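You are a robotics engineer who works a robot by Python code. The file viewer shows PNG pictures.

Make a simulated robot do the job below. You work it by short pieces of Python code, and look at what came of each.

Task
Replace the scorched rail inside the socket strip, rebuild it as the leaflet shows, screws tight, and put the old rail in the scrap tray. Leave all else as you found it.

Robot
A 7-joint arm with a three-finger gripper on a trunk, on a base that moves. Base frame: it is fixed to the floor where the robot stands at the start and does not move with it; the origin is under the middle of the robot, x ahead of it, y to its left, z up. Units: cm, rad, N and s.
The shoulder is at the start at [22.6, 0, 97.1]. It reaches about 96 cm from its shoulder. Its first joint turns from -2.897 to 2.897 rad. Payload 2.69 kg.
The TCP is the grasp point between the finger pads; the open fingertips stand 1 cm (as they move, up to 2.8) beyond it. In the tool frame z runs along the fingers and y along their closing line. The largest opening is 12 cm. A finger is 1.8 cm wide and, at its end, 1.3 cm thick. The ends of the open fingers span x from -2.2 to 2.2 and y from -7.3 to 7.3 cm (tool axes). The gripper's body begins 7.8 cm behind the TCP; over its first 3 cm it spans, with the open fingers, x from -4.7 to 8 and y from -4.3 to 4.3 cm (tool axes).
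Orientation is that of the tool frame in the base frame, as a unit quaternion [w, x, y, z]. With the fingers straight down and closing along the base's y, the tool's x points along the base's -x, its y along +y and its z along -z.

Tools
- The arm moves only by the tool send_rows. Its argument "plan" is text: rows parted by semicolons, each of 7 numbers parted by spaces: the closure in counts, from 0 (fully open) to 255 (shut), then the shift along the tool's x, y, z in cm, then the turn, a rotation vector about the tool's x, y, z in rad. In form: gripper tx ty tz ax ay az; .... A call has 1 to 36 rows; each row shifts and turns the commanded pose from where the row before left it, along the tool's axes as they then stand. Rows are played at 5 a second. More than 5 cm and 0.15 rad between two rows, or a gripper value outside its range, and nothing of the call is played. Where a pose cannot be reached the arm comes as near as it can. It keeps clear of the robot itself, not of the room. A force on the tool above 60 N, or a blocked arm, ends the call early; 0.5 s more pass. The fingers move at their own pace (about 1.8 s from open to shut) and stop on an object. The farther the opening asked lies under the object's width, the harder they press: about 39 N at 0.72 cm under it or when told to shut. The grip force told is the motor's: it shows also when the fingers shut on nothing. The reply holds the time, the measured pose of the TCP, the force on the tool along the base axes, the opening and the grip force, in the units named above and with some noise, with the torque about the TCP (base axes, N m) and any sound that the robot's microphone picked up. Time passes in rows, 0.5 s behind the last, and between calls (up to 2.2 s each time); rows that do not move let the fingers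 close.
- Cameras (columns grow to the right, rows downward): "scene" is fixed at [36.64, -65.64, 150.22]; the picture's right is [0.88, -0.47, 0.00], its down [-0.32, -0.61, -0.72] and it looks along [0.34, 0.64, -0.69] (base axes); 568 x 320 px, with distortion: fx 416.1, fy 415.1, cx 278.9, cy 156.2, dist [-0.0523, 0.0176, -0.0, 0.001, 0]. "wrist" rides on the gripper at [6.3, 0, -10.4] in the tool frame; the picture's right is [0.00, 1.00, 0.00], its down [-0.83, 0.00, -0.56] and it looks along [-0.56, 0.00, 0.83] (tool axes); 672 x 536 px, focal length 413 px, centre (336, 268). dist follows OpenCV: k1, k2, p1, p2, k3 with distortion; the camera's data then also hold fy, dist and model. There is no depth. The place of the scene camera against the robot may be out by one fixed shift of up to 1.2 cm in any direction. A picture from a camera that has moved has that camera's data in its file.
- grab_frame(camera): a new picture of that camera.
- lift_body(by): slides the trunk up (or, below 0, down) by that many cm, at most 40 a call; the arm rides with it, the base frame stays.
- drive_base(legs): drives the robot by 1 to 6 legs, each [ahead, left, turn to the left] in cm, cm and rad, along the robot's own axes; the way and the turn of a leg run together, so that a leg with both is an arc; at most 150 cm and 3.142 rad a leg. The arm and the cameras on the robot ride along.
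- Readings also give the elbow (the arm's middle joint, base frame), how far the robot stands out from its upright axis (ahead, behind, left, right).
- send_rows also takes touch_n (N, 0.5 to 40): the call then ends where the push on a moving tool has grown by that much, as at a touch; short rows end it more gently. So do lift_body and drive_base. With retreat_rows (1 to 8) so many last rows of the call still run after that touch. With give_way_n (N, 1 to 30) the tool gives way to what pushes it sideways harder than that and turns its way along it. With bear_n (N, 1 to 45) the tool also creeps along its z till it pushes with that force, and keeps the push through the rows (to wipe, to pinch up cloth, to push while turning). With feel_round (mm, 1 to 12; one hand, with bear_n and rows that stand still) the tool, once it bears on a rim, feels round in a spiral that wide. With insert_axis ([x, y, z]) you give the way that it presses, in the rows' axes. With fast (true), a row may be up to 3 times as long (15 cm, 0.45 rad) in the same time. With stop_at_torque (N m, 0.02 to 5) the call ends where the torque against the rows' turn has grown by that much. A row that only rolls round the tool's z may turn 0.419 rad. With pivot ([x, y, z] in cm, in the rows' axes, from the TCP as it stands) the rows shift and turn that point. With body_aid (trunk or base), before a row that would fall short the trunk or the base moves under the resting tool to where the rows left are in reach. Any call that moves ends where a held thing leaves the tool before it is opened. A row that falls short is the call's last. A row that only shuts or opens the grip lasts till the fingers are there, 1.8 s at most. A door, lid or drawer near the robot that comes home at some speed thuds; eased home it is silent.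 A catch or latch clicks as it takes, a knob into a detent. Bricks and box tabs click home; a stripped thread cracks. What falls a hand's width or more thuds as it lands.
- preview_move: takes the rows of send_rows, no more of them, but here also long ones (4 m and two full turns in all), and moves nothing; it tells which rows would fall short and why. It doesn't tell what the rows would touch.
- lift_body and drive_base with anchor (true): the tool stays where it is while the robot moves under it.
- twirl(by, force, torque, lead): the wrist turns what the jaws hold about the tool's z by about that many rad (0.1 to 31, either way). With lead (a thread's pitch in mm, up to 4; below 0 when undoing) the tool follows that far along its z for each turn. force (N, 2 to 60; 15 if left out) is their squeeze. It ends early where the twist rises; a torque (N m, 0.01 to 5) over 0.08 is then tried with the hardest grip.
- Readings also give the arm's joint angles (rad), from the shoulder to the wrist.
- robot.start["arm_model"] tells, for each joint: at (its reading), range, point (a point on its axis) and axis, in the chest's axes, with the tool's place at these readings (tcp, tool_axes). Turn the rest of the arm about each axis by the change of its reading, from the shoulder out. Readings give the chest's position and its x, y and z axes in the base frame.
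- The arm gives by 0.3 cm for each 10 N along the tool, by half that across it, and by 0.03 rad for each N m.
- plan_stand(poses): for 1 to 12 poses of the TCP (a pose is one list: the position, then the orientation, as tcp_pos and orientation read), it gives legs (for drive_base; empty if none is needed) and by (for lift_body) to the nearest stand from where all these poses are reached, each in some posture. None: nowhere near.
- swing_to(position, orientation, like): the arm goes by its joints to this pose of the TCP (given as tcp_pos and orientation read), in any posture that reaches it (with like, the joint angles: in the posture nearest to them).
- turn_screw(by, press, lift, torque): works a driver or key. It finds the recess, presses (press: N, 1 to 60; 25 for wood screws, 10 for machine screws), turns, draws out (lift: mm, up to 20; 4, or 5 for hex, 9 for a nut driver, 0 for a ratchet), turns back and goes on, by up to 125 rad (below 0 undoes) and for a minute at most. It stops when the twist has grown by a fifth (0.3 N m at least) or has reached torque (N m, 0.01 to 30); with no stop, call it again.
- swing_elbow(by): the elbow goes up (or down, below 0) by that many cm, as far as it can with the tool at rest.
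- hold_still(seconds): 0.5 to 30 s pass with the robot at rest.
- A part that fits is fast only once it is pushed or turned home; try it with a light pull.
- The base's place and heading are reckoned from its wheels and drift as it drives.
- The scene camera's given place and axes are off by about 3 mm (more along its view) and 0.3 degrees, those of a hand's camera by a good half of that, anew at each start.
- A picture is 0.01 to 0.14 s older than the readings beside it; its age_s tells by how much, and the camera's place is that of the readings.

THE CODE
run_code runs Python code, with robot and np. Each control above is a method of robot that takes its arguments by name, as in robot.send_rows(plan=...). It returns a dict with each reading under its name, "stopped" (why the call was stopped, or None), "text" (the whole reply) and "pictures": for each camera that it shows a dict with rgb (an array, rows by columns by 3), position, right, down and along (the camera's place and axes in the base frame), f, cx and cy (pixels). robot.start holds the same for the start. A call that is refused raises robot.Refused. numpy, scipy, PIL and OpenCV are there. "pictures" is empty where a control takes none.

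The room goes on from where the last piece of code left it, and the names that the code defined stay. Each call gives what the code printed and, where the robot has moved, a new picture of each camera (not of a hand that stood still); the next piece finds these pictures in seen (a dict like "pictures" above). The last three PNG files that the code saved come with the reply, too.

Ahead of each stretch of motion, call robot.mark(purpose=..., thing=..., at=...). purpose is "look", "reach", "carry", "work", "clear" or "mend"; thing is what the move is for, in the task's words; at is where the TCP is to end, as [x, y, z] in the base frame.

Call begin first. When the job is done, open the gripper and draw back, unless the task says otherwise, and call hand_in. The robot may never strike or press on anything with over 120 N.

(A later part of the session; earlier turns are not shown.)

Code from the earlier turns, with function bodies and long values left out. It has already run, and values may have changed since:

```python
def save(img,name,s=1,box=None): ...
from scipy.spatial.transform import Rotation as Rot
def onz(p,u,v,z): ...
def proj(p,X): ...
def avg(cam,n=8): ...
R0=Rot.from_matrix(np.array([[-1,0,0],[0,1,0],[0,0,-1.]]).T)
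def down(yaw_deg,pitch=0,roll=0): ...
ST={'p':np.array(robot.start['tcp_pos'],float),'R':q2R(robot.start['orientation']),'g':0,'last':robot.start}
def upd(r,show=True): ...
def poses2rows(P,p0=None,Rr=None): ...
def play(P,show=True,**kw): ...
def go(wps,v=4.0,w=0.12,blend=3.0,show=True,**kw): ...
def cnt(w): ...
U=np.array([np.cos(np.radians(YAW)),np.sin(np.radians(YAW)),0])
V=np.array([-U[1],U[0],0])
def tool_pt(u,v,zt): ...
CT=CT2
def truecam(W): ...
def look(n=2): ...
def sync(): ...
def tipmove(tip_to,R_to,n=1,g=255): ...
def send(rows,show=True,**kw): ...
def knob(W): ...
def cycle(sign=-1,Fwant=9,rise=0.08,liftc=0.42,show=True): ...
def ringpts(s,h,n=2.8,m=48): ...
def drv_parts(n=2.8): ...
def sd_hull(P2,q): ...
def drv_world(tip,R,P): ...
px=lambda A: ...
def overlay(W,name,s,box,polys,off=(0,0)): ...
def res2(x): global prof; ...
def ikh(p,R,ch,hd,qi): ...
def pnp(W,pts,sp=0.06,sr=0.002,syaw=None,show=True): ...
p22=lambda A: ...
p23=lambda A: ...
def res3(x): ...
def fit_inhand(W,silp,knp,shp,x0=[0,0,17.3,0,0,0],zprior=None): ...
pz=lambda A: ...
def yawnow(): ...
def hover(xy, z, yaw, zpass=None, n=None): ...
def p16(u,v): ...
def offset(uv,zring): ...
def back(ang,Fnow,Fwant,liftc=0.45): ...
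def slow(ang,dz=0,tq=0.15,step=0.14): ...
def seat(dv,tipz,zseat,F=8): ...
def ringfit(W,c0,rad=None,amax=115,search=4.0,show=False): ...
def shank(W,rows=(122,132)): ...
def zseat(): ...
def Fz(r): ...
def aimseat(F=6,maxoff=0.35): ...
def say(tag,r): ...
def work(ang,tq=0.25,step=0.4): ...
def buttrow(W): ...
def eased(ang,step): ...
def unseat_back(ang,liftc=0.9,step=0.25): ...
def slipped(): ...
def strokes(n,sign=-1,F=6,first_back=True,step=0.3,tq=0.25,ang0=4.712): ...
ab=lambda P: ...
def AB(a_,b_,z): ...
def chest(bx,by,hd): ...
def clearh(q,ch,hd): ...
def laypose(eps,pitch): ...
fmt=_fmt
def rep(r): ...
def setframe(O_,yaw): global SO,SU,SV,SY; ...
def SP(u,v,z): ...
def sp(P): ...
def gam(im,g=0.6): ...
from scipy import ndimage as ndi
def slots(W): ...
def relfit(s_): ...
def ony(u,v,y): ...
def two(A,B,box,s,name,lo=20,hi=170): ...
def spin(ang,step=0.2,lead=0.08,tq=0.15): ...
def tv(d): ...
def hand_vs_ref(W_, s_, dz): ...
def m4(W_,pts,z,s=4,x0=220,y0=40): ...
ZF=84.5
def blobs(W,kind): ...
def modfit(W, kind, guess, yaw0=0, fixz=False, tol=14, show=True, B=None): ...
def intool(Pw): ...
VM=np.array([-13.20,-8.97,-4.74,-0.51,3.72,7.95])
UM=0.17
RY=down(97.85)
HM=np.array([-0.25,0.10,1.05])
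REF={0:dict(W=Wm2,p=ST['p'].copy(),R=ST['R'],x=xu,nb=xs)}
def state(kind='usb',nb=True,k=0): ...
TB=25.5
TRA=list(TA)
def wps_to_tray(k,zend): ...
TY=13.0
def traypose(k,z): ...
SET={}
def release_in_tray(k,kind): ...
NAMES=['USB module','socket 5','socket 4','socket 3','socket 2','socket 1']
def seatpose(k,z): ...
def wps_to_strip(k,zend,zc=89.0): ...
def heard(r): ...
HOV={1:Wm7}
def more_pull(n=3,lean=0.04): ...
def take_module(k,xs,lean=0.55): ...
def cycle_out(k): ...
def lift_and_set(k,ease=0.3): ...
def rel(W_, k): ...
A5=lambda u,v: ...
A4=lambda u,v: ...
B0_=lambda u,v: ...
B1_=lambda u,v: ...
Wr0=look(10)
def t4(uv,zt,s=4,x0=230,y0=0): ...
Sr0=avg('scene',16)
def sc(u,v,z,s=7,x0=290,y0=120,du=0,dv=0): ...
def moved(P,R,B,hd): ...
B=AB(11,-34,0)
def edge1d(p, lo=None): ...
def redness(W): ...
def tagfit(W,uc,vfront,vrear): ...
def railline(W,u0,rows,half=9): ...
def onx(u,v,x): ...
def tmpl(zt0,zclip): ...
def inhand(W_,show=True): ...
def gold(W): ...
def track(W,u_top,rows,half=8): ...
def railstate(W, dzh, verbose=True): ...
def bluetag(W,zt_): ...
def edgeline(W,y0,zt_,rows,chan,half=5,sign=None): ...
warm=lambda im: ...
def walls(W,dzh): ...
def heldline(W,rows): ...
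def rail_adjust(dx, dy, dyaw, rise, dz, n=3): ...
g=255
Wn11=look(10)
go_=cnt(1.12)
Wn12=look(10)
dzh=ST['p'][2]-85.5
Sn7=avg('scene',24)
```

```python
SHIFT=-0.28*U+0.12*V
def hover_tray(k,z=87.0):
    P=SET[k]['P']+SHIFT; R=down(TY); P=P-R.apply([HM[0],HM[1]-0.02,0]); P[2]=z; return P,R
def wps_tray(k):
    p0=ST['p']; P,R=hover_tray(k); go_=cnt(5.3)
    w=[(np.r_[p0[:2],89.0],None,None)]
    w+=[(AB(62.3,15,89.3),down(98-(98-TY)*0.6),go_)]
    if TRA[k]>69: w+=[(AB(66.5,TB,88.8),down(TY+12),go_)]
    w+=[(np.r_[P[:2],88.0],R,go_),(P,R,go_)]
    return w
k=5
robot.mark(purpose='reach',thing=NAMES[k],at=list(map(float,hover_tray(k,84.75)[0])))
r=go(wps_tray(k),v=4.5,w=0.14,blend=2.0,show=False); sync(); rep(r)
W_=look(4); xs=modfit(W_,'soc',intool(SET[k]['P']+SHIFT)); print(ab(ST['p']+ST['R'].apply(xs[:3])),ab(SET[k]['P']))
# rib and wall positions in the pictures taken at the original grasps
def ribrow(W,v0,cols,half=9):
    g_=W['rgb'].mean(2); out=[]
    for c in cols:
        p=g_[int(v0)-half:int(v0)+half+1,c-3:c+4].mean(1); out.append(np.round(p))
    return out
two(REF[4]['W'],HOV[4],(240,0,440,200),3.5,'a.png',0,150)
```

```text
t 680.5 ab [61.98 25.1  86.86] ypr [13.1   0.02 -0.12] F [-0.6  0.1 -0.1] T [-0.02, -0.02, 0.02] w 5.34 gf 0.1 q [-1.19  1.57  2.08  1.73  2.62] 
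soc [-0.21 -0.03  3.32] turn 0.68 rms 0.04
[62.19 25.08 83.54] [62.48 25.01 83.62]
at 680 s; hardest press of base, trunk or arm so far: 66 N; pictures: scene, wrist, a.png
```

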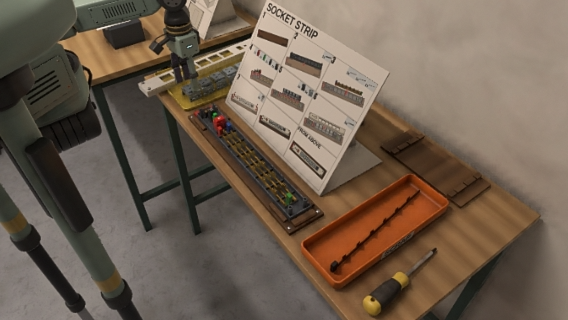

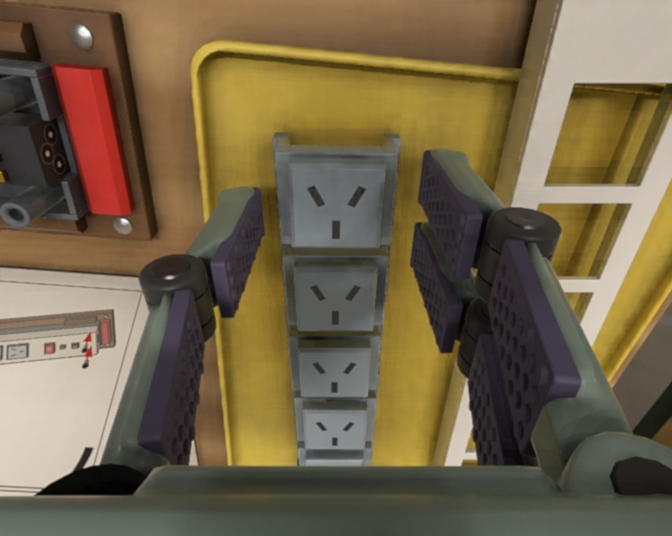

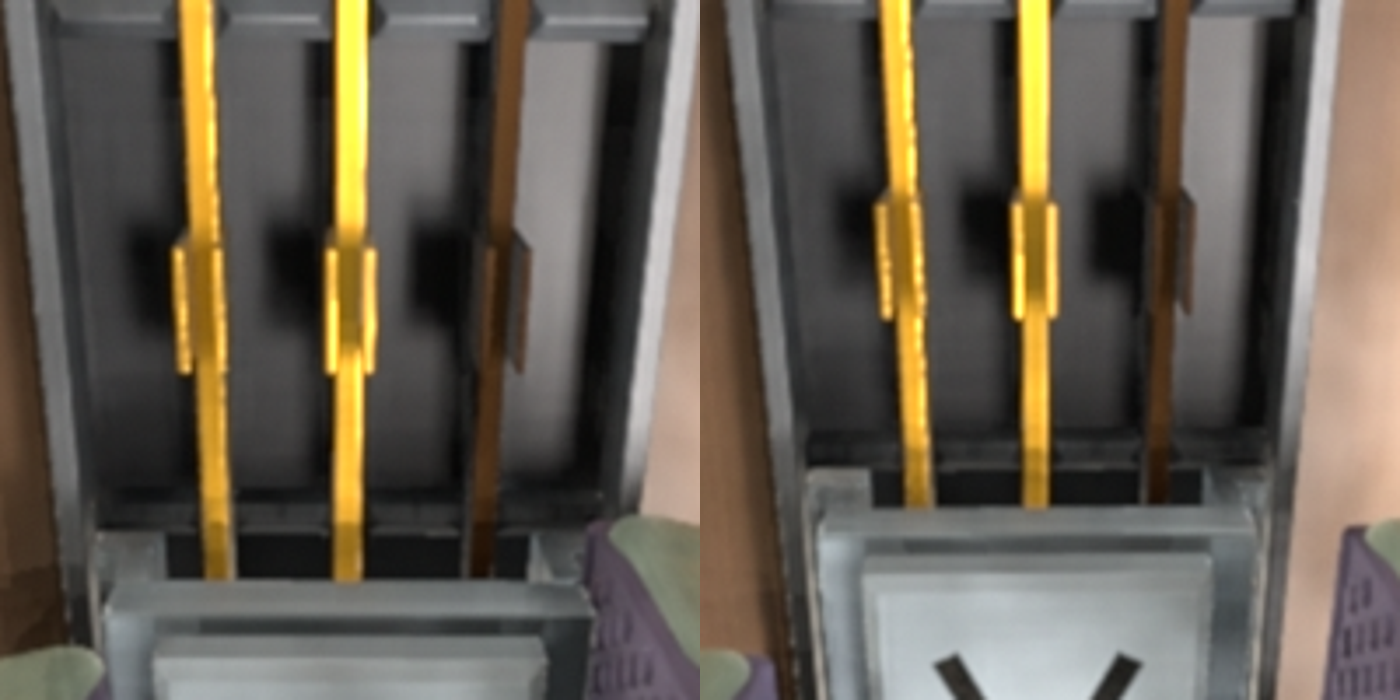

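```python
def clipfit(W,seat,show=True):
    # seat: guess of the seated module's face centre in the tool frame; returns x of the next bay's clip rear edges (blue, green, red) and the green rail's line
    G_=gold(W); zc_=seat[2]+1.7; xs_=[]
    for y0 in (-1.28,0,1.28):
        v_=[]
        for s in (-0.22,0.22):
            if y0*s<0: continue
            u,v=proj(CT,np.array([seat[0]+3.72,seat[1]+y0+s,zc_])); best=None
            for du in range(-8,9):
                uu=int(round(u))+du; p=G_[int(v)-14:int(v)+15,uu]; d=-(np.diff(ndi.uniform_filter1d(p,2))); sc_=p[:8].mean()-p[-6:].mean()-0.3*abs(du)
                if best is None or sc_>best[0]: best=(sc_,uu)
            uu=best[1]; p=G_[int(v)-14:int(v)+15,uu-1:uu+2].mean(1); v_.append(int(v)-14+edge1d(p))
        xs_.append(tool_pt(uu,np.mean(v_),zc_)[0])
    zt_=seat[2]+2.2
    def vrow(x,z): return proj(CT,np.array([x,0,z]))[1]
    rows=[v for v in range(3,int(min(vrow(seat[0]+2.6,zt_),146)),3) if not (vrow(seat[0]+5.05,zt_)-2<v<vrow(seat[0]+3.6,zc_)+4)]
    ut=proj(CT,np.array([6.1,seat[1],zt_]))[0]; pr=G_[2:6].mean(0); i0=int(ut)-13; ut=i0+np.argmax(ndi.uniform_filter1d(pr,6)[i0:i0+27])
    T=track(W,ut,rows); kk=np.polyfit(T[:,1],T[:,0],1); A_,B_=[tool_pt(np.polyval(kk,v),v,zt_) for v in (5,150)]; s=(A_[1]-B_[1])/(A_[0]-B_[0]); yg=B_[1]+s*(seat[0]-B_[0])
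    return np.array(xs_),yg,s
def walls2(W,seat):
    zt_=seat[2]+2.07; out=[]
    for y0 in (2.79,-2.79): out.append(edgeline(W,seat[1]+y0,zt_,list(range(3,140,3)),warm,half=9))
    s=(out[0][1]+out[1][1])/2; return (out[0][0]+out[1][0])/2+s*seat[0],s,(out[0][0]-out[1][0])+3*(out[0][1]-out[1][1])
for k_ in (1,2,3,4,5):
    for nm,Wx in (('ref',REF[k_]['W']),('hov',HOV[k_])):
        x=modfit(Wx,'soc',HM+[0,0,0 if nm=='ref' else 2],show=False); c_,yg,sg=clipfit(Wx,x[:3]); yw,sw,wd=walls2(Wx,x[:3])
        print(k_,nm,np.round(x[:3],2),'clip-x',np.round(c_-x[0],2),'green dy %.2f ds %.2f'%(yg-x[1],np.degrees(sg-x[3])),'walls dy %.2f ds %.2f width %.2f'%(yw-x[1],np.degrees(sw-x[3]),wd))
```

```text
1 ref [-0.33  0.07  1.14] clip-x [3.7  3.7  3.72] green dy 0.02 ds -0.10 walls dy -0.02 ds 0.14 width 5.53
1 hov [-0.07 -0.06  3.03] clip-x [3.72 3.72 3.76] green dy -0.00 ds 0.10 walls dy -0.05 ds 0.38 width 5.56
2 ref [-0.24  0.08  0.96] clip-x [3.7  3.69 3.71] green dy 0.02 ds 0.02 walls dy -0.01 ds -0.02 width 5.54
2 hov [-0.13  0.05  3.12] clip-x [3.69 3.69 3.73] green dy 0.01 ds 0.09 walls dy -0.04 ds 0.33 width 5.55
3 ref [-0.27  0.08  1.06] clip-x [3.68 3.69 3.71] green dy 0.01 ds 0.10 walls dy -0.01 ds -0.00 width 5.53
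3 hov [0.02 0.02 3.02] clip-x [3.7  3.7  3.72] green dy 0.01 ds 0.01 walls dy -0.04 ds 0.21 width 5.55
4 ref [-0.2   0.08  1.11] clip-x [3.69 3.7  3.71] green dy 0.00 ds -0.14 walls dy -0.02 ds 0.11 width 5.54
4 hov [-0.09 -0.02  2.96] clip-x [3.69 3.7  3.73] green dy -0.01 ds -0.04 walls dy -0.04 ds 0.26 width 5.55
5 ref [-0.25  0.08  0.98] clip-x [3.67 3.68 3.69] green dy 0.01 ds -0.10 walls dy -0.03 ds 0.13 width 5.52
5 hov [-0.    0.24  3.2 ] clip-x [3.7  3.7  3.71] green dy 0.01 ds -0.05 walls dy -0.03 ds 0.18 width 5.56
at 680 s; hardest press of base, trunk or arm so far: 66 N; pictures: none, as the robot has not moved
```

```python
SO_OLD=SO.copy()
def pick_from_tray(k,xs):
    kind='usb' if k==0 else 'soc'
    Pm=ST['p']+ST['R'].apply(xs[:3]); R=ST['R']*Rot.from_euler('z',xs[3]); e=(R*R0.inv()).as_euler('ZYX',degrees=True); R=down(e[0])
    pg=Pm-R.apply(HM+[0,-0.02,0]); go_=cnt(5.3); g=cnt(3.5)
    r=send(poses2rows([(pg+[0,0,1.1],R,go_),(pg+[0,0,0.35],R,go_),(pg,R,go_)])+[fmt(g)]*2,touch_n=6); ST['g']=g
    if r['stopped'] or abs(r['gripper_width']-4.39)>0.12: print('CHECK grip'); return None
    W_=look(4); x=modfit(W_,kind,HM); return x
def seat_world(k): return SP(UM-0.05,VM[k],ZF)+SHIFT
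def carry_to_seat(k,x,bias=0.35,up_=1.85):
    p0=ST['p']; Ps=seat_world(k)-bias*SV; Pe=Ps+[0,0,up_]-RY.apply(x[:3])
    robot.mark(purpose='carry',thing=NAMES[k],at=list(map(float,seat_world(k)-RY.apply(x[:3]))))
    w=[(np.r_[p0[:2],89.2],None,None)]
    if TRA[k]>69: w+=[(AB(66.5,TB,89.9),down(TY+12),None)]
    w+=[(AB(62.3,16.5,90.5),down(TY+(98-TY)*0.38),None),(np.r_[Pe[:2],90.3],RY,None),(Pe+[0,0,0.8],RY,None),(Pe,RY,None)]
    r=go(w,v=4.0,w=0.14,blend=1.8,show=False); sync(); rep(r); return r
def seat_aim(k,x):
    W_=look(6); kind='usb' if k==0 else 'soc'; x=modfit(W_,kind,x[:3])
    sg_=intool(seat_world(k)); c_,yg,s=clipfit(W_,sg_); yw,sw,wd=walls2(W_,sg_)
    seat=np.array([np.mean(c_[:2])-3.695,(yg-0.01+yw+0.03)/2,sg_[2]]); sl=(s+0.03*np.pi/180+sw-0.2*np.pi/180)/2
    print('  seat',np.round(seat,2),'slope %.2f'%np.degrees(sl),'| guess',np.round(sg_,2),'clips',np.round(c_,2),'yg %.2f yw %.2f width %.2f'%(yg,yw,wd),'sg %.2f sw %.2f'%(np.degrees(s),np.degrees(sw)))
    return W_,x,seat,sl
x=pick_from_tray(5,xs)
if x is not None:
    r=carry_to_seat(5,x); W_,x,seat,sl=seat_aim(5,x)
    save(gam(W_['rgb'],0.6),'a.png',3,(200,0,480,400))
```

```text
t 682.9 ab [61.93 25.13 84.56] ypr [12.56  0.06  0.02] F [ 0.22 -0.03 -0.23] T [0.01, 0.0, 0.0] w 4.41 gf 31.0 q [-1.2   1.54  2.1   1.7   2.62] 
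soc [-0.3   0.07  1.03] turn 0.21 rms 0.07
t 686.1 ab [61.64  0.82 87.49] ypr [97.66 -0.2   0.02] F [ 0.1  0.8 -0.1] T [-0.01, 0.03, 0.0] w 4.41 gf 31.4 q [-0.76  1.9   2.35  1.43  0.45] 
soc [-0.26  0.08  0.95] turn 0.19 rms 0.07
  seat [-0.52 -0.06  3.  ] slope -0.20 | guess [-0.84 -0.01  3.  ] clips [3.17 3.18 3.15] yg -0.06 yw -0.09 width 5.59 sg -0.13 sw -0.11
at 686 s; hardest press of base, trunk or arm so far: 66 N; pictures: scene, wrist, a.png
```

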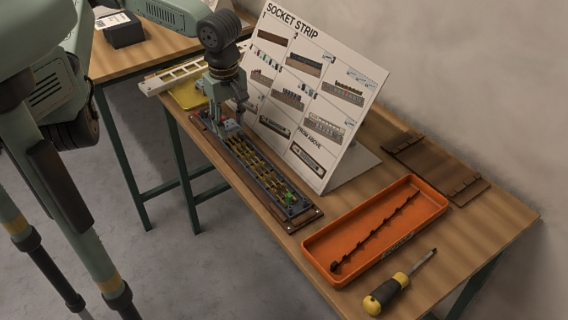

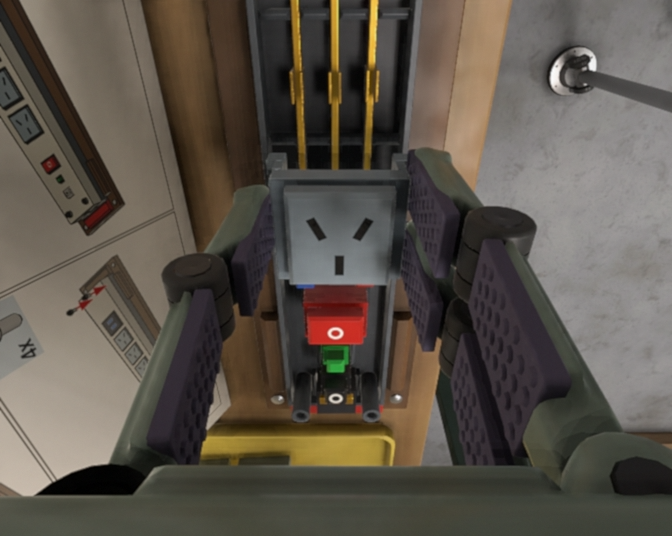

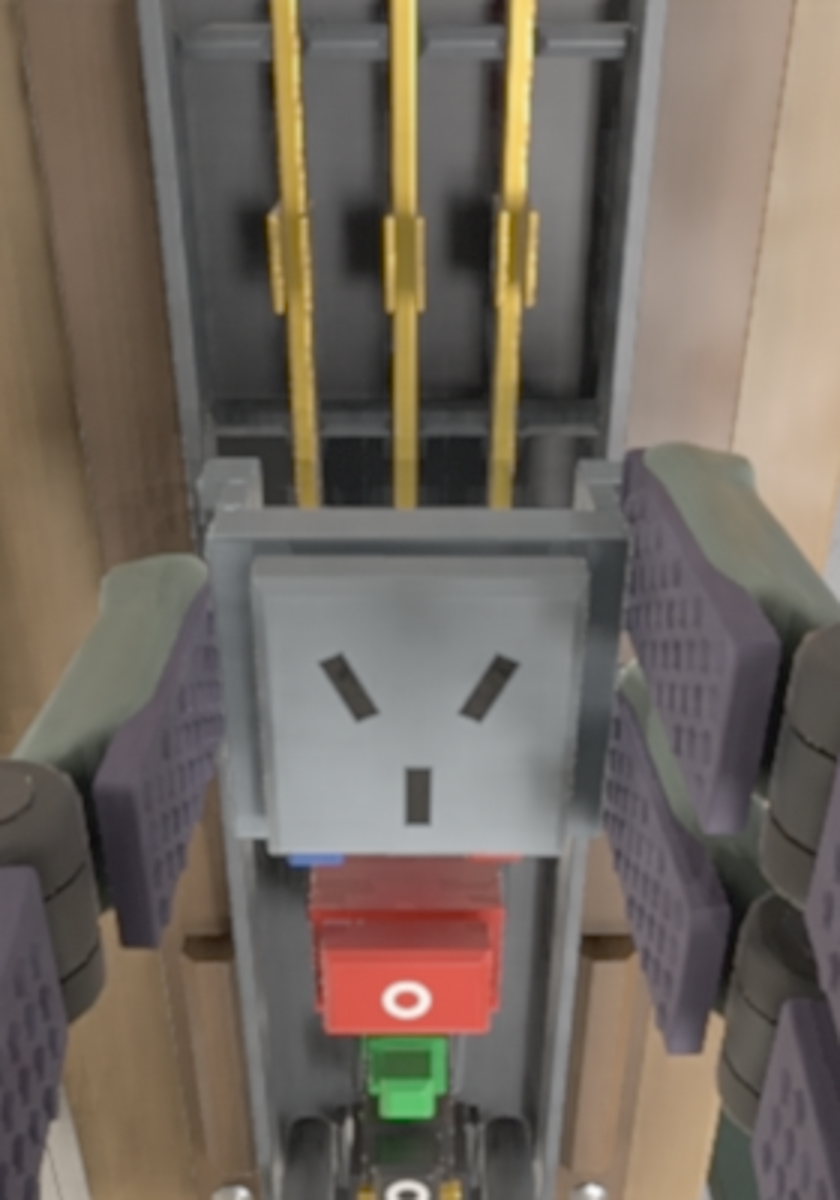

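```python
def lower_in(k,x,seat,sl):
    g=ST['g']; R=ST['R']*Rot.from_euler('z',sl-x[3]); e=(R*R0.inv()).as_euler('ZYX',degrees=True); R=down(e[0])
    Ps=ST['p']+ST['R'].apply(seat); h=seat[2]-x[2]; Pe=Ps-R.apply(x[:3])
    P=[(Pe+[0,0,h-0.25],R,g),(Pe+[0,0,1.3],R,g),(Pe+[0,0,0.95],R,g),(Pe+[0,0,0.6],R,g),(Pe+[0,0,0.3],R,g),(Pe+[0,0,0.05],R,g),(Pe+[0,0,0.05],R,g),(Pe+[0,0,0.05],R,g)]
    r=send(poses2rows(P),touch_n=4); print('  above seat %.2f'%(ST['p'][2]-Pe[2])); return r,Pe
r,Pe=lower_in(5,x,seat,sl)
W_=look(6); x2=modfit(W_,'soc',x[:3]); sg_=x2[:3]+[0,0,max(0,ST['p'][2]-Pe[2])]; c_,yg,s=clipfit(W_,sg_); yw,sw,wd=walls2(W_,sg_)
print(np.round(c_-x2[0],2),'%.2f %.2f %.2f'%(yg-x2[1],np.degrees(s-x2[3]),wd))
two(REF[5]['W'],W_,(240,0,440,400),3,'a.png',0,170)
```

```text
t 688.1 ab [61.83  1.22 85.54] ypr [98.2   0.06 -0.07] F [ 0.53 -0.84 -0.03] T [0.04, -0.09, -0.01] w 4.41 gf 31.6 q [-0.76  1.87  2.36  1.4   0.45] 
   | heard: snap
  above seat 0.09
soc [-0.26  0.08  0.95] turn 0.22 rms 0.08
[3.68 3.67 3.72] 0.02 -0.11 5.57
at 688 s; hardest press of base, trunk or arm so far: 66 N; pictures: scene, wrist, a.png
```

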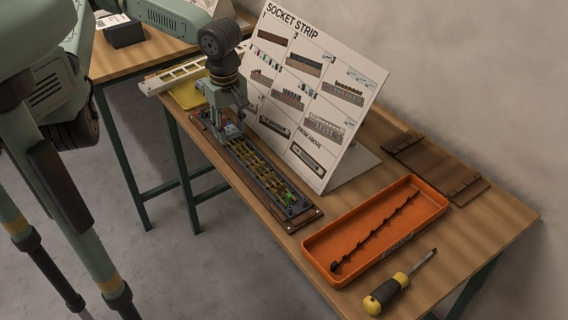

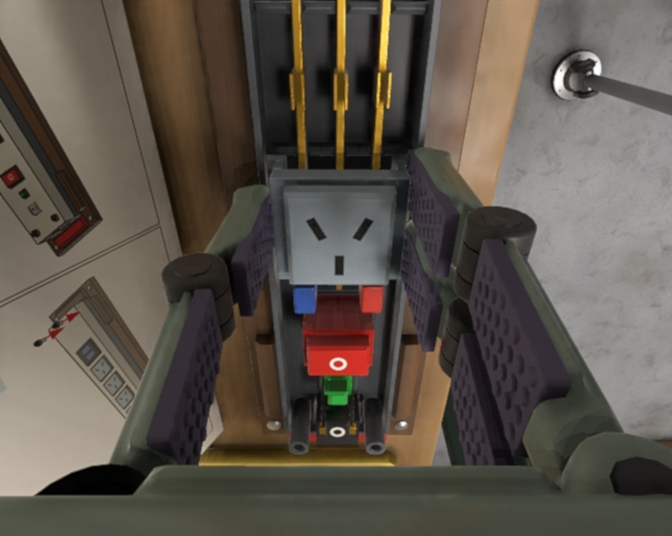

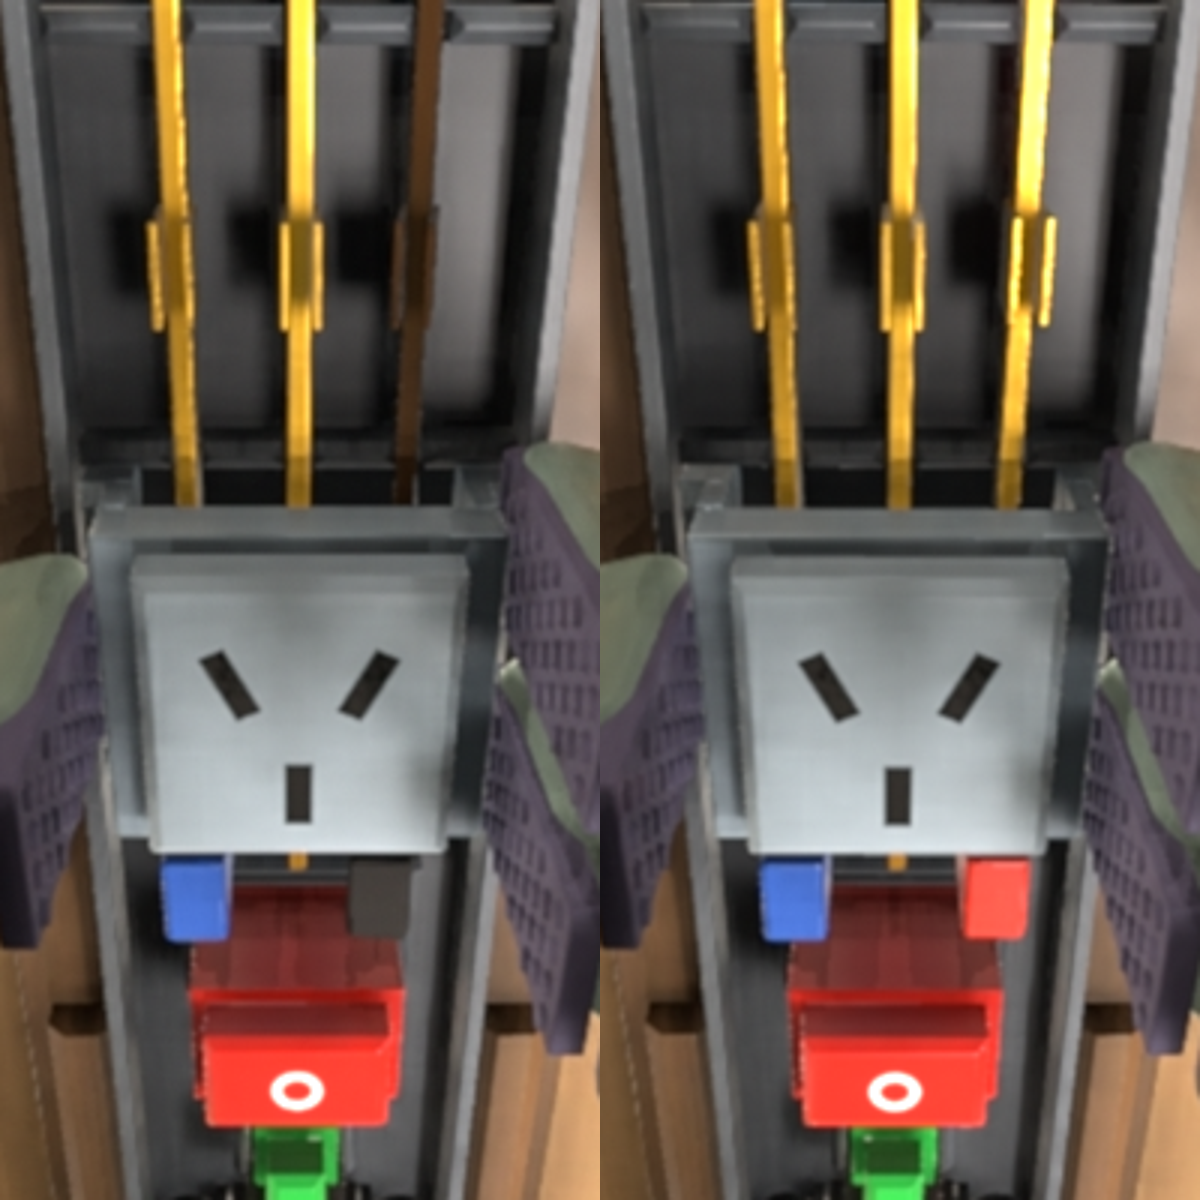

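```python
SEATED={5:ST['p']+ST['R'].apply(x2[:3])}; SEATW={5:W_}
def seat_world(k):
    P=SEATED[k+1]-4.2*SV; P[2]=ZF; return P
def cycle_in(k):
    robot.mark(purpose='clear',thing=NAMES[k+1],at=list(map(float,ST['p']+[0,0,3.5])))
    send([fmt(cnt(5.3))],show=False); ST['g']=cnt(5.3)
    robot.mark(purpose='reach',thing=NAMES[k],at=list(map(float,hover_tray(k,84.7)[0])))
    r=go(wps_tray(k),v=4.5,w=0.14,blend=2.0,show=False); sync(); rep(r)
    kind='usb' if k==0 else 'soc'; gs=intool(SET[k]['P']+SHIFT)
    if k==0: gs[2]=ST['p'][2]-83.62
    W_=look(4); xs=modfit(W_,kind,gs)
    if np.linalg.norm(xs[:2]-gs[:2])>0.6 or abs(xs[2]-gs[2])>0.4 or abs(xs[3])>0.06: print('CHECK aim',gs); return False
    x=pick_from_tray(k,xs)
    if x is None: return False
    r=carry_to_seat(k,x)
    if k==0: return x
    W_,x,seat,sl=seat_aim(k,x); AIMW[k]=W_
    if np.linalg.norm(seat[:2]-x[:2])>0.75 or abs(sl-x[3])>0.025: print('CHECK seat'); return False
    r,Pe=lower_in(k,x,seat,sl)
    if not any('snap' in l for l in heard(r)):
        if ST['p'][2]-Pe[2]>0.3: print('CHECK stuck'); return False
        g=ST['g']; r=send([fmt(g,(0,0,0.1)),fmt(g,(0,0,0.1)),fmt(g,(0,0,0.1)),fmt(g),fmt(g)],touch_n=8)
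        if not any('snap' in l for l in heard(r)): print('CHECK snap'); return False
    W_=look(4); x2=modfit(W_,'soc',x[:3]); nb=modfit(W_,'soc',x2[:3]+[-4.23,0,0]); print('  to neighbour',np.round(nb[:3]-x2[:3],2))
    SEATED[k]=ST['p']+ST['R'].apply(x2[:3]); SEATW[k]=W_
    return True
AIMW={}
for k in (4,3):
    ok=cycle_in(k)
    if ok is not True: break
print(k,ok)
if k in AIMW: save(gam(AIMW[k]['rgb'],0.6),'a.png',3,(200,0,480,400))
```

```text
t 691.8 ab [66.27 25.37 86.91] ypr [12.67 -0.03 -0.1 ] F [-1.1  0.  -0.6] T [0.02, -0.02, 0.0] w 5.3 gf 0.0 q [-1.09  1.63  1.96  1.68  2.64] 
soc [-0.26  0.04  3.26] turn -0.25 rms 0.01
t 694.1 ab [66.36 25.32 84.71] ypr [13.29  0.01 -0.  ] F [0.26 0.16 0.14] T [-0.01, 0.01, -0.01] w 4.4 gf 34.8 q [-1.09  1.61  1.97  1.65  2.63] 
soc [-0.24  0.07  1.03] turn 0.37 rms 0.05
t 697.4 ab [61.76 -3.29 87.35] ypr [97.43 -0.17  0.03] F [ 0.3 -0.4 -0.2] T [-0.02, 0.0, 0.01] w 4.4 gf 34.3 q [-0.63  1.88  2.34  1.44  0.33] 
soc [-0.24  0.07  1.01] turn 0.37 rms 0.06
  seat [-0.55 -0.12  2.85] slope -0.50 | guess [-0.56 -0.04  2.85] clips [3.14 3.15 3.21] yg -0.12 yw -0.15 width 5.58 sg -0.45 sw -0.38
t 699.1 ab [61.79 -3.1  85.62] ypr [98.38  0.2   0.18] F [ 0.28 -0.68 -0.79] T [0.09, -0.08, 0.03] w 4.4 gf 34.9 q [-0.63  1.86  2.35  1.41  0.32] 
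   | heard: snap
  above seat 0.10
soc [-0.25  0.07  1.03] turn 0.35 rms 0.06
soc [-4.45  0.04  1.02] turn 0.37 rms 0.03
  to neighbour [-4.21 -0.03 -0.01]
t 702.7 ab [70.83 25.97 86.97] ypr [12.95  0.06 -0.1 ] F [ 0.5  0.4 -0.7] T [0.01, -0.01, 0.02] w 5.32 gf 0.0 q [-0.97  1.62  1.81  1.69  2.68] 
soc [-0.25 -0.1   3.33] turn -0.15 rms 0.03
t 705.1 ab [70.73 25.82 84.8 ] ypr [13.1  -0.08 -0.02] F [-0.2   0.18 -0.08] T [0.01, -0.03, 0.02] w 4.4 gf 38.6 q [-0.97  1.59  1.82  1.66  2.67] 
soc [-0.34  0.07  1.15] turn 0.31 rms 0.04
t 708.3 ab [61.88 -7.83 87.24] ypr [97.93 -0.25  0.17] F [-0.5  0.   0.9] T [-0.01, 0.02, 0.01] w 4.4 gf 38.0 q [-0.47  1.87  2.31  1.44  0.21] 
soc [-0.32  0.08  1.12] turn 0.30 rms 0.05
  seat [-0.9   0.02  2.74] slope -0.12 | guess [-0.76  0.11  2.74] clips [2.8  2.8  2.87] yg 0.02 yw 0.01 width 5.58 sg -0.02 sw -0.05
t 709.9 ab [61.99 -7.3  86.67] ypr [98.35  0.06 -0.2 ] F [-0.3  0.9  0.6] T [0.02, -0.01, 0.06] w 4.4 gf 37.8 q [-0.5   1.86  2.33  1.43  0.21] stopped in row 5: the force on the tool changed by as much as was asked; the commanded pose now lies on the row's line, as far along as the tool got
  above seat 1.05
CHECK stuck
3 False
at 710 s; hardest press of base, trunk or arm so far: 66 N; pictures: scene, wrist, a.png
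```

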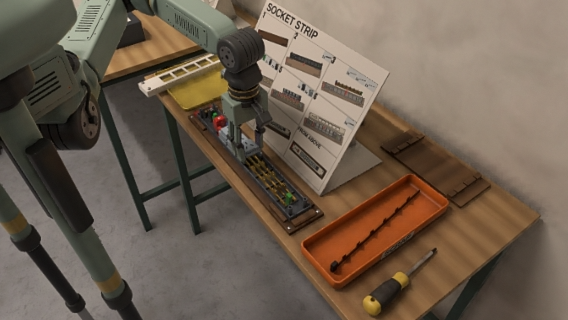

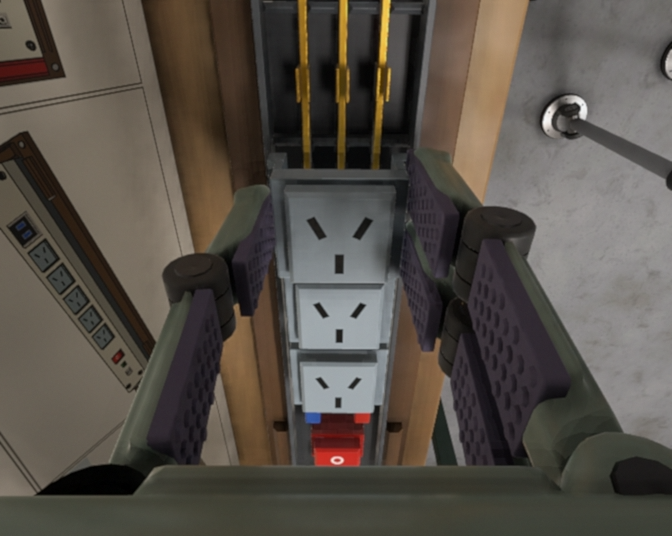

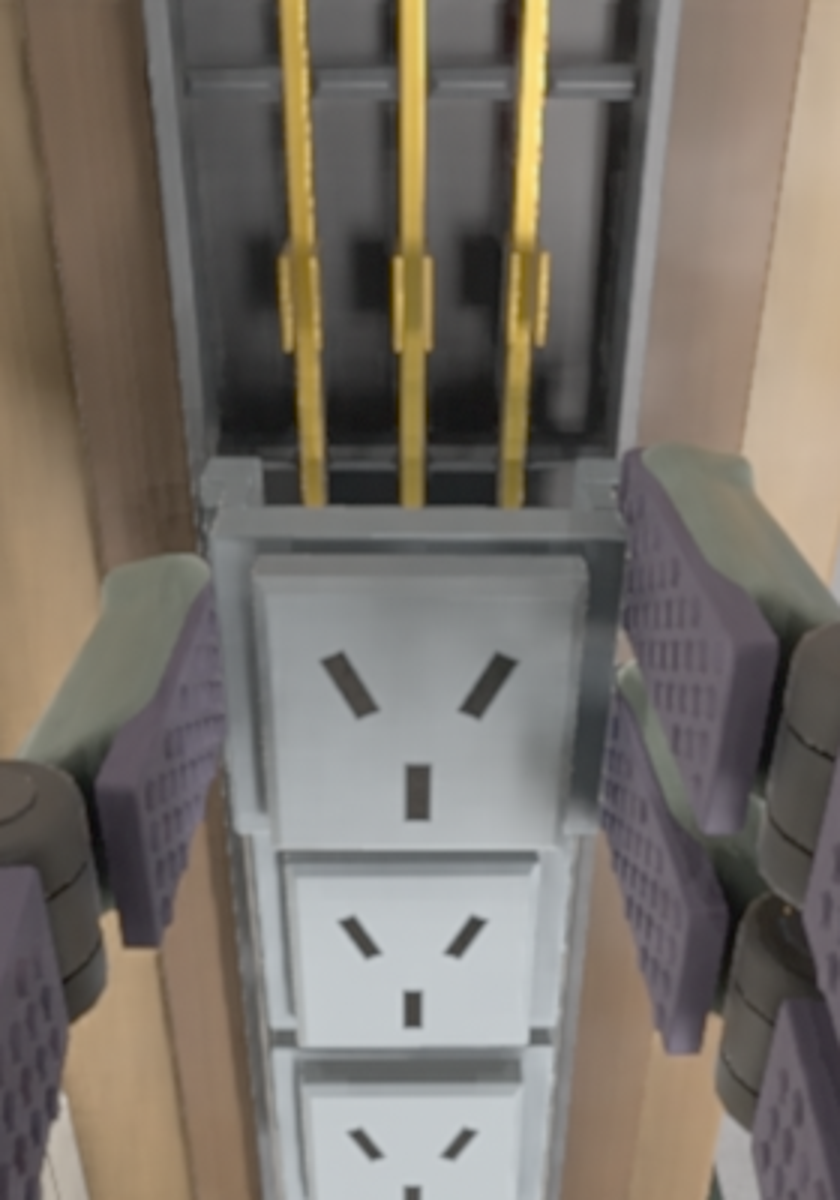

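```python
W_=look(8); x=modfit(W_,'soc',HM); nb=modfit(W_,'soc',x[:3]+[-4.23,0,1.05]); print(nb-x)
sg_=np.r_[x[0],x[1],nb[2]]; c_,yg,s=clipfit(W_,sg_); yw,sw,wd=walls2(W_,sg_)
print(np.round(c_-3.695,2),'yg %.2f yw %.2f s %.2f sw %.2f wd %.2f'%(yg,yw,np.degrees(s),np.degrees(sw),wd))
save(gam(W_['rgb'],0.55),'a.png',6,(245,110,435,230))
```

```text
soc [-0.32  0.08  1.11] turn 0.31 rms 0.05
soc [-4.54  0.1   2.17] turn 0.52 rms 0.01
[-4.22  0.03  1.05  0.  ]
[-0.29 -0.31 -0.26] yg 0.15 yw 0.14 s 0.38 sw 0.42 wd 5.56
at 710 s; hardest press of base, trunk or arm so far: 66 N; pictures: a.png
```

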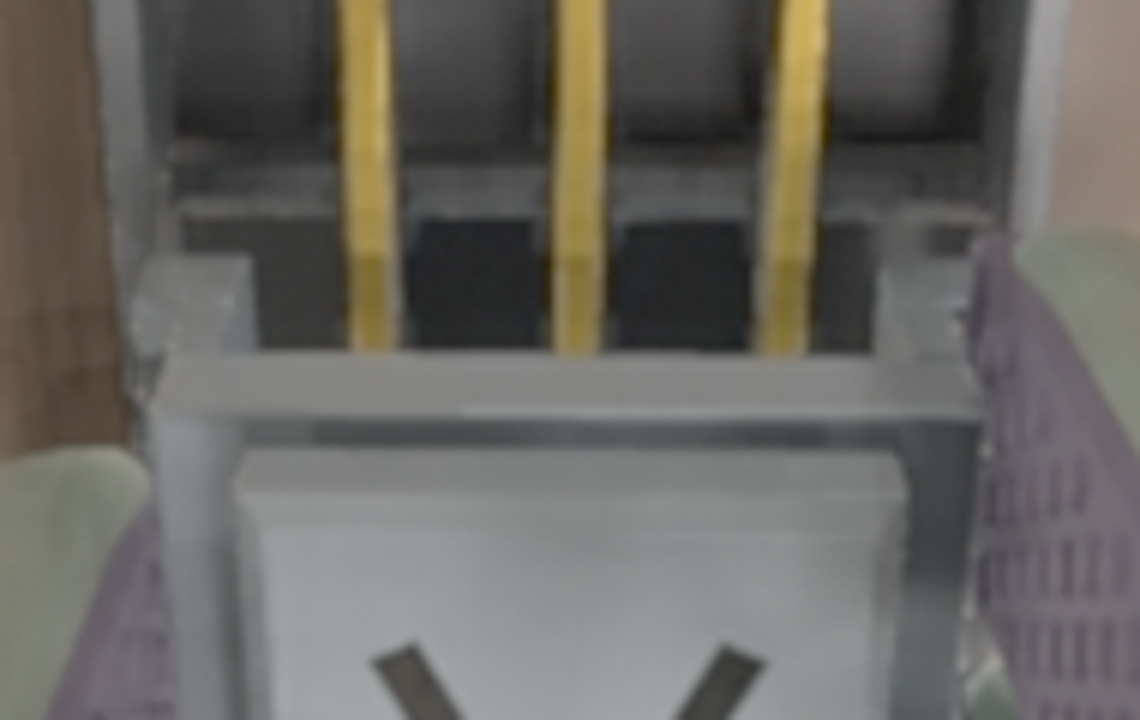

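```python
g=ST['g']
r=send([fmt(g,(0.015,0.07,-0.04)),fmt(g,(0,0,0.3)),fmt(g,(0,0,0.3)),fmt(g,(0,0,0.25)),fmt(g,(0,0,0.2)),fmt(g),fmt(g)],touch_n=4)
W_=look(6); x2=modfit(W_,'soc',HM); nb=modfit(W_,'soc',x2[:3]+[-4.23,0,0.0]); print(nb-x2)
```

```text
t 711.5 ab [61.92 -7.26 85.69] ypr [98.36 -0.09 -0.09] F [ 0.56 -0.85 -0.38] T [0.12, 0.08, -0.02] w 4.4 gf 38.5 q [-0.49  1.85  2.33  1.42  0.2 ] 
   | heard: snap
soc [-0.32  0.08  1.11] turn 0.30 rms 0.05
soc [-4.52  0.04  1.11] turn 0.29 rms 0.02
[-4.2  -0.03 -0.01 -0.  ]
at 711 s; hardest press of base, trunk or arm so far: 66 N; pictures: scene, wrist
```

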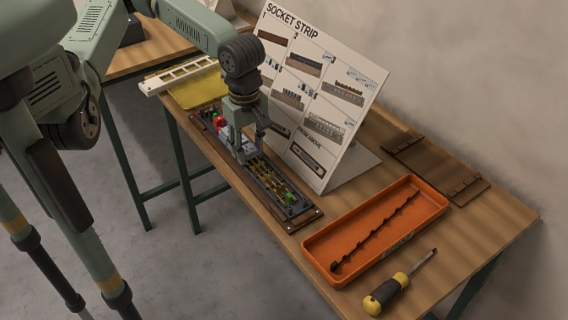

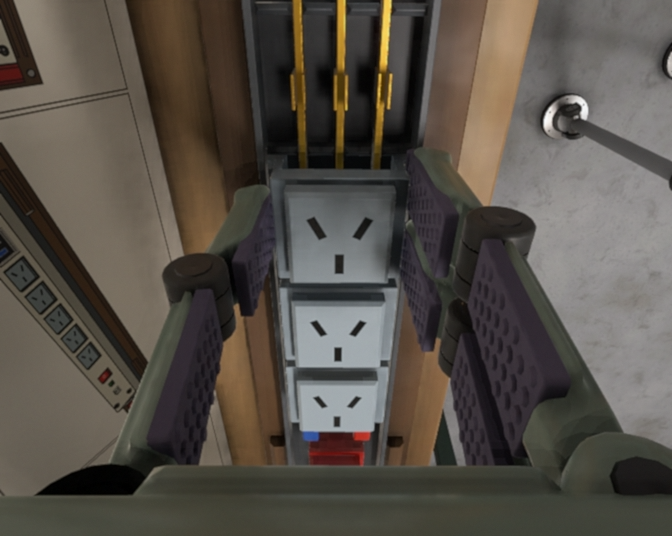

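```python
SEATED[3]=ST['p']+ST['R'].apply(x2[:3]); SEATW[3]=W_
def fine(k,x,h):
    kind='usb' if k==0 else 'soc'
    W_=look(5); B=blobs(W_,'soc'); x=modfit(W_,kind,x[:3],show=False,B=None if k==0 else B); nb=modfit(W_,'soc',x[:3]+[-4.21,0,h],show=False,B=B)
    if k>0:
        sg_=np.r_[x[0],x[1],nb[2]]; c_,yg,s=clipfit(W_,sg_); yw,sw,wd=walls2(W_,sg_)
        sl=(s+sw+nb[3])/3; ys=np.mean([yg-0.01,yw+0.02,nb[1]+4.21*sl]); xs_=np.mean([np.mean(c_[:2])-3.695,nb[0]+4.205])
    else:
        sg_=np.r_[x[0],x[1],nb[2]]; yw,sw,wd=walls2(W_,sg_); nb2=modfit(W_,'soc',nb[:3]+[-4.21,0,0],show=False,B=B); sl=(nb[1]-nb2[1])/4.21; ys=nb[1]+4.21*sl; xs_=nb[0]+4.205
        print('  walls %.2f %.2f'%(yw,np.degrees(sw)))
    print('  held',np.round(x[:3],2),'%.2f'%np.degrees(x[3]),'seat %.2f %.2f %.2f slope %.2f'%(xs_,ys,nb[2],np.degrees(sl)))
    return W_,x,np.array([xs_,ys,nb[2]]),sl
def lower_in(k,x,seat,sl):
    g=ST['g']; R=ST['R']*Rot.from_euler('z',sl-x[3]); e=(R*R0.inv()).as_euler('ZYX',degrees=True); R=down(e[0])
    Ps=ST['p']+ST['R'].apply(seat); h=seat[2]-x[2]; Pe=Ps-R.apply(x[:3])
    r=send(poses2rows([(Pe+[0,0,max(h-0.15,1.4)],R,g),(Pe+[0,0,1.25],R,g)]),show=False,touch_n=4)
    W_,x,seat,sl=fine(k,x,1.25); h=seat[2]-x[2]
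    if abs(h-1.25)>0.35 or np.linalg.norm(seat[:2]-x[:2])>0.3: print('CHECK fine'); return r,Pe
    dyaw=np.clip(sl-x[3],-0.01,0.01)*0.7
    rows=[fmt(g,(seat[0]-x[0],seat[1]-x[1],0.05),(0,0,dyaw))]+[fmt(g,(0,0,(h-0.08)*f)) for f in (0.25,0.3,0.25,0.2)]+[fmt(g)]*2
    Pe=ST['p']-[0,0,h]; r=send(rows,touch_n=4); print('  above seat %.2f'%(ST['p'][2]-Pe[2])); return r,Pe
for k in (2,1):
    ok=cycle_in(k)
    if ok is not True: break
print(k,ok)
save(gam(look(6)['rgb'],0.6),'a.png',3,(200,0,480,400))
```

```text
t 715.9 ab [75.16 26.23 86.99] ypr [12.87  0.41 -0.26] F [0.8 0.1 0.1] T [0.05, 0.0, -0.05] w 5.28 gf 0.1 q [-0.85  1.62  1.65  1.7   2.72] 
soc [-0.36  0.17  3.34] turn 0.36 rms 0.02
t 718.3 ab [75.24 26.32 84.73] ypr [12.82 -0.51 -0.16] F [-0.46  0.2  -0.53] T [0.0, -0.02, -0.01] w 4.38 gf 31.9 q [-0.86  1.59  1.66  1.66  2.72] 
soc [-0.23  0.07  1.11] turn 0.43 rms 0.03
t 720.2 ab [63.43 18.91 90.4 ] ypr [39.52 -0.57  0.5 ] F [-0.3  0.3  0.9] T [0.01, -0.02, 0.01] w 3.49 gf 0.1 q [-1.09  1.73  2.14  1.66  1.99] stopped in row 8: the held thing left the tool; the commanded pose is now the measured one
soc [-1.22 -0.43  0.74] turn -18.31 rms 2.86
Traceback (most recent call last):
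  File "code183", line 23, in <module>
    ok=cycle_in(k)
  File "code180", line 17, in cycle_in
    W_,x,seat,sl=seat_aim(k,x); AIMW[k]=W_
                 ~~~~~~~~^^^^^
  File "code178", line 19, in seat_aim
    sg_=intool(seat_world(k)); c_,yg,s=clipfit(W_,sg_); yw,sw,wd=walls2(W_,sg_)
                                       ~~~~~~~^^^^^^^^
  File "code177", line 10, in clipfit
    uu=int(round(u))+du; p=G_[int(v)-14:int(v)+15,uu]; d=-(np.diff(ndi.uniform_filter1d(p,2))); sc_=p[:8].mean()-p[-6:].mean()-0.3*abs(du)
                           ~~^^^^^^^^^^^^^^^^^^^^^^^^
IndexError: index -1349 is out of bounds for axis 1 with size 672
at 720 s; hardest press of base, trunk or arm so far: 66 N; pictures: scene, wrist
```

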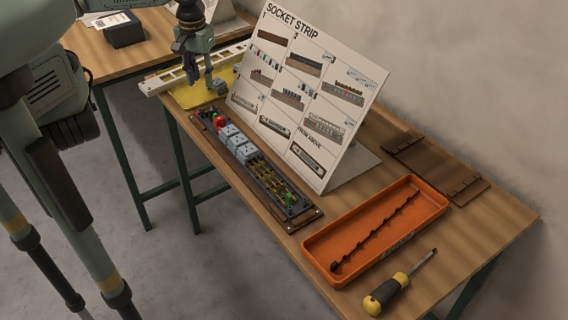

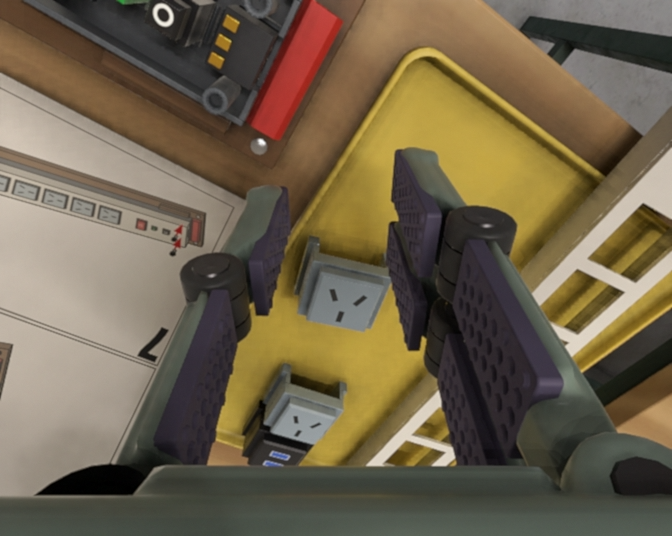

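```python
import inspect
Wd=look(6)
from PIL import Image
Image.fromarray(np.clip(Wd['rgb'],0,255).astype(np.uint8)).resize((1344,1072),Image.LANCZOS).save('wd.png')
S_=robot.grab_frame(camera='scene')['pictures']['scene']
Image.fromarray(S_['rgb']).resize((1136,640),Image.LANCZOS).save('sd.png')
```

```text
at 720 s; hardest press of base, trunk or arm so far: 66 N; pictures: wd.png, sd.png
```

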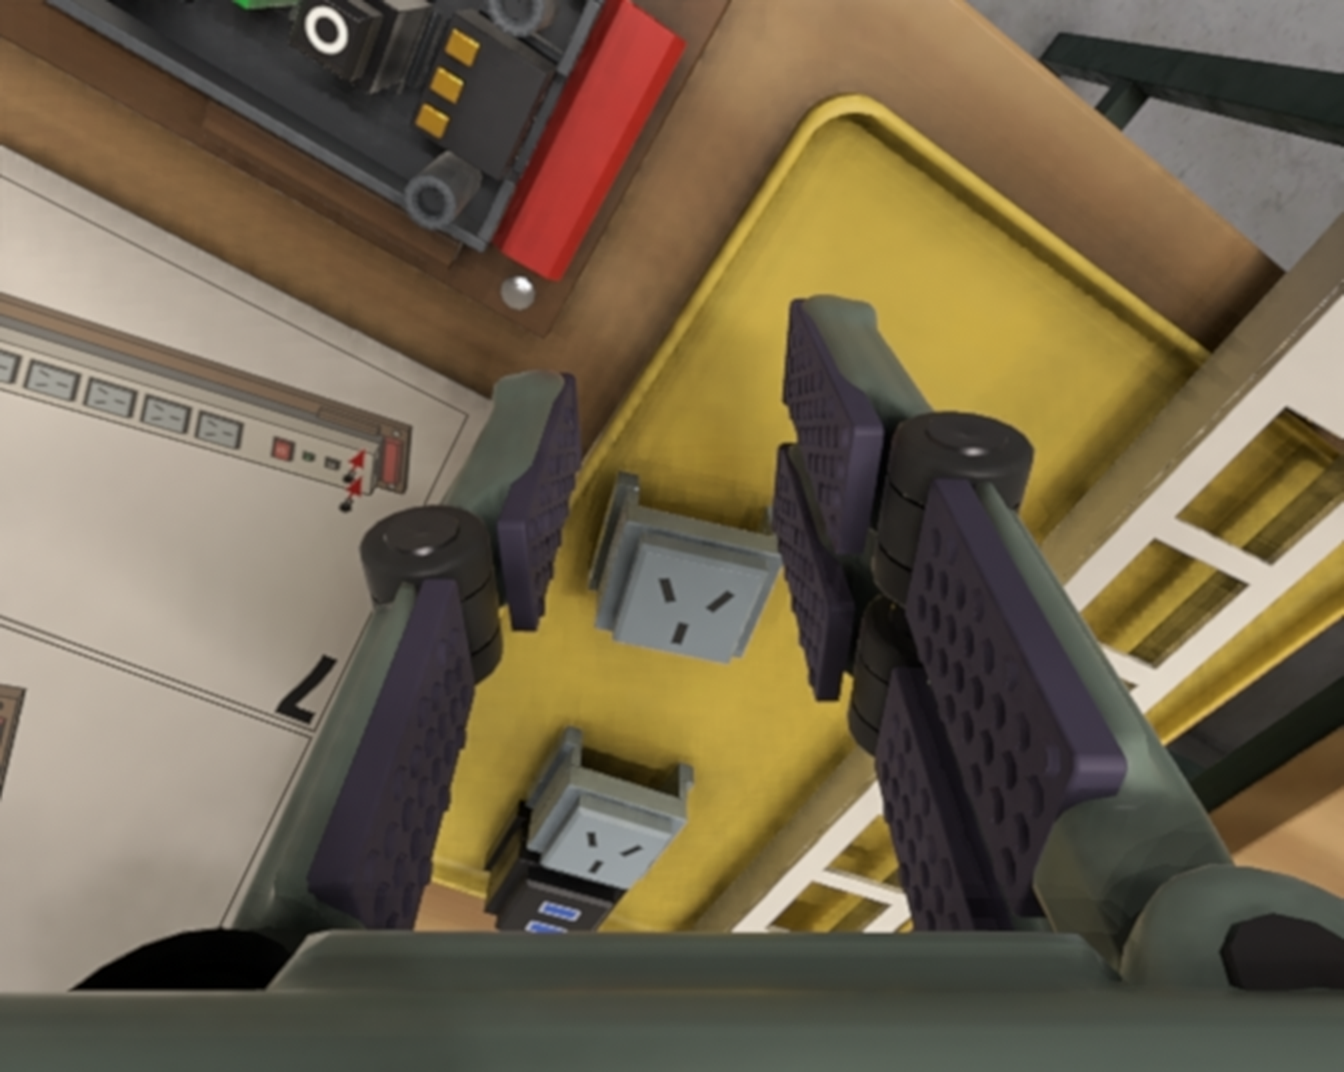

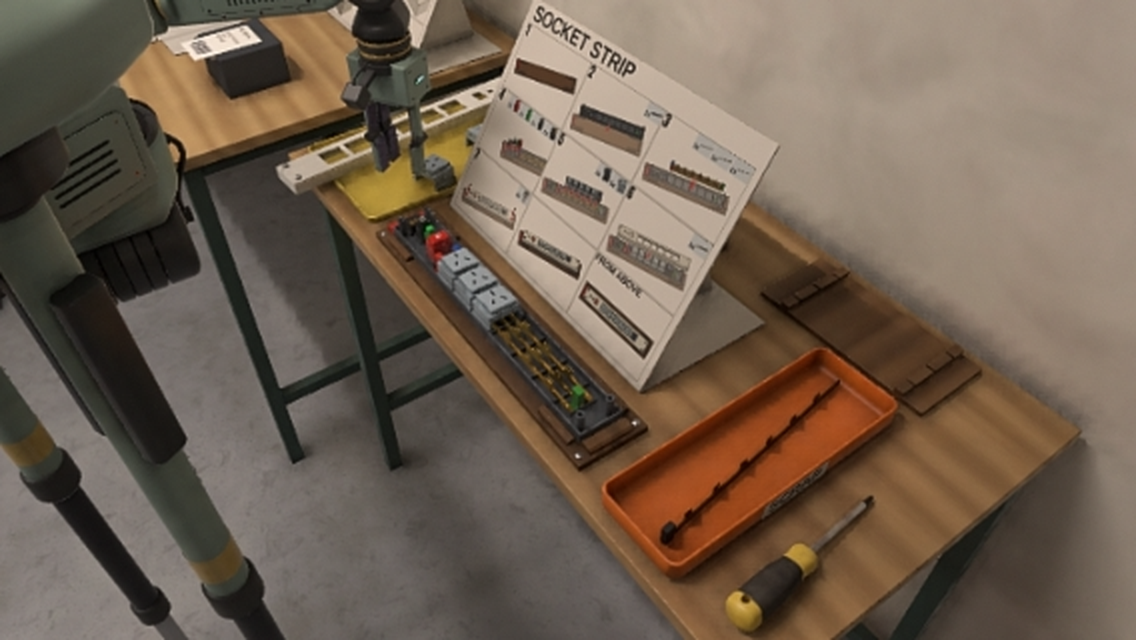

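```python
g0=onz(Wd,(343,302),83.65) if True else None
print(g0, ab(g0))
gt=intool(g0); print(gt)
B=blobs(Wd,'soc')
for y0 in (-0.3,-0.15,0,0.15,0.3):
    xs=modfit(Wd,'soc',gt,y0,fixz=True,B=B)
xs2=modfit(Wd,'soc',xs[:3],xs[3],B=B)
for k in (1,0):
    gs=intool(SET[k]['P']+SHIFT); print(k,gs)
    for y0 in (0.3,0.46):
        try: modfit(Wd,'soc' if k else 'usb',gs,y0,fixz=True)
        except Exception as e: print(e)
print(TRA,TB, [ab(SET[k]['P']+SHIFT) for k in range(6)])
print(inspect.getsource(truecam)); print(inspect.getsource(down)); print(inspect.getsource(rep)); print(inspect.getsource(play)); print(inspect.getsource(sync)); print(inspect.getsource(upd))
```

```text
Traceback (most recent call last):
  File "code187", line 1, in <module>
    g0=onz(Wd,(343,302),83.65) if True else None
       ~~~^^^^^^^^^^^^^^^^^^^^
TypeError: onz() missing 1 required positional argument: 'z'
at 720 s; hardest press of base, trunk or arm so far: 66 N; pictures: none, as the robot has not moved
```

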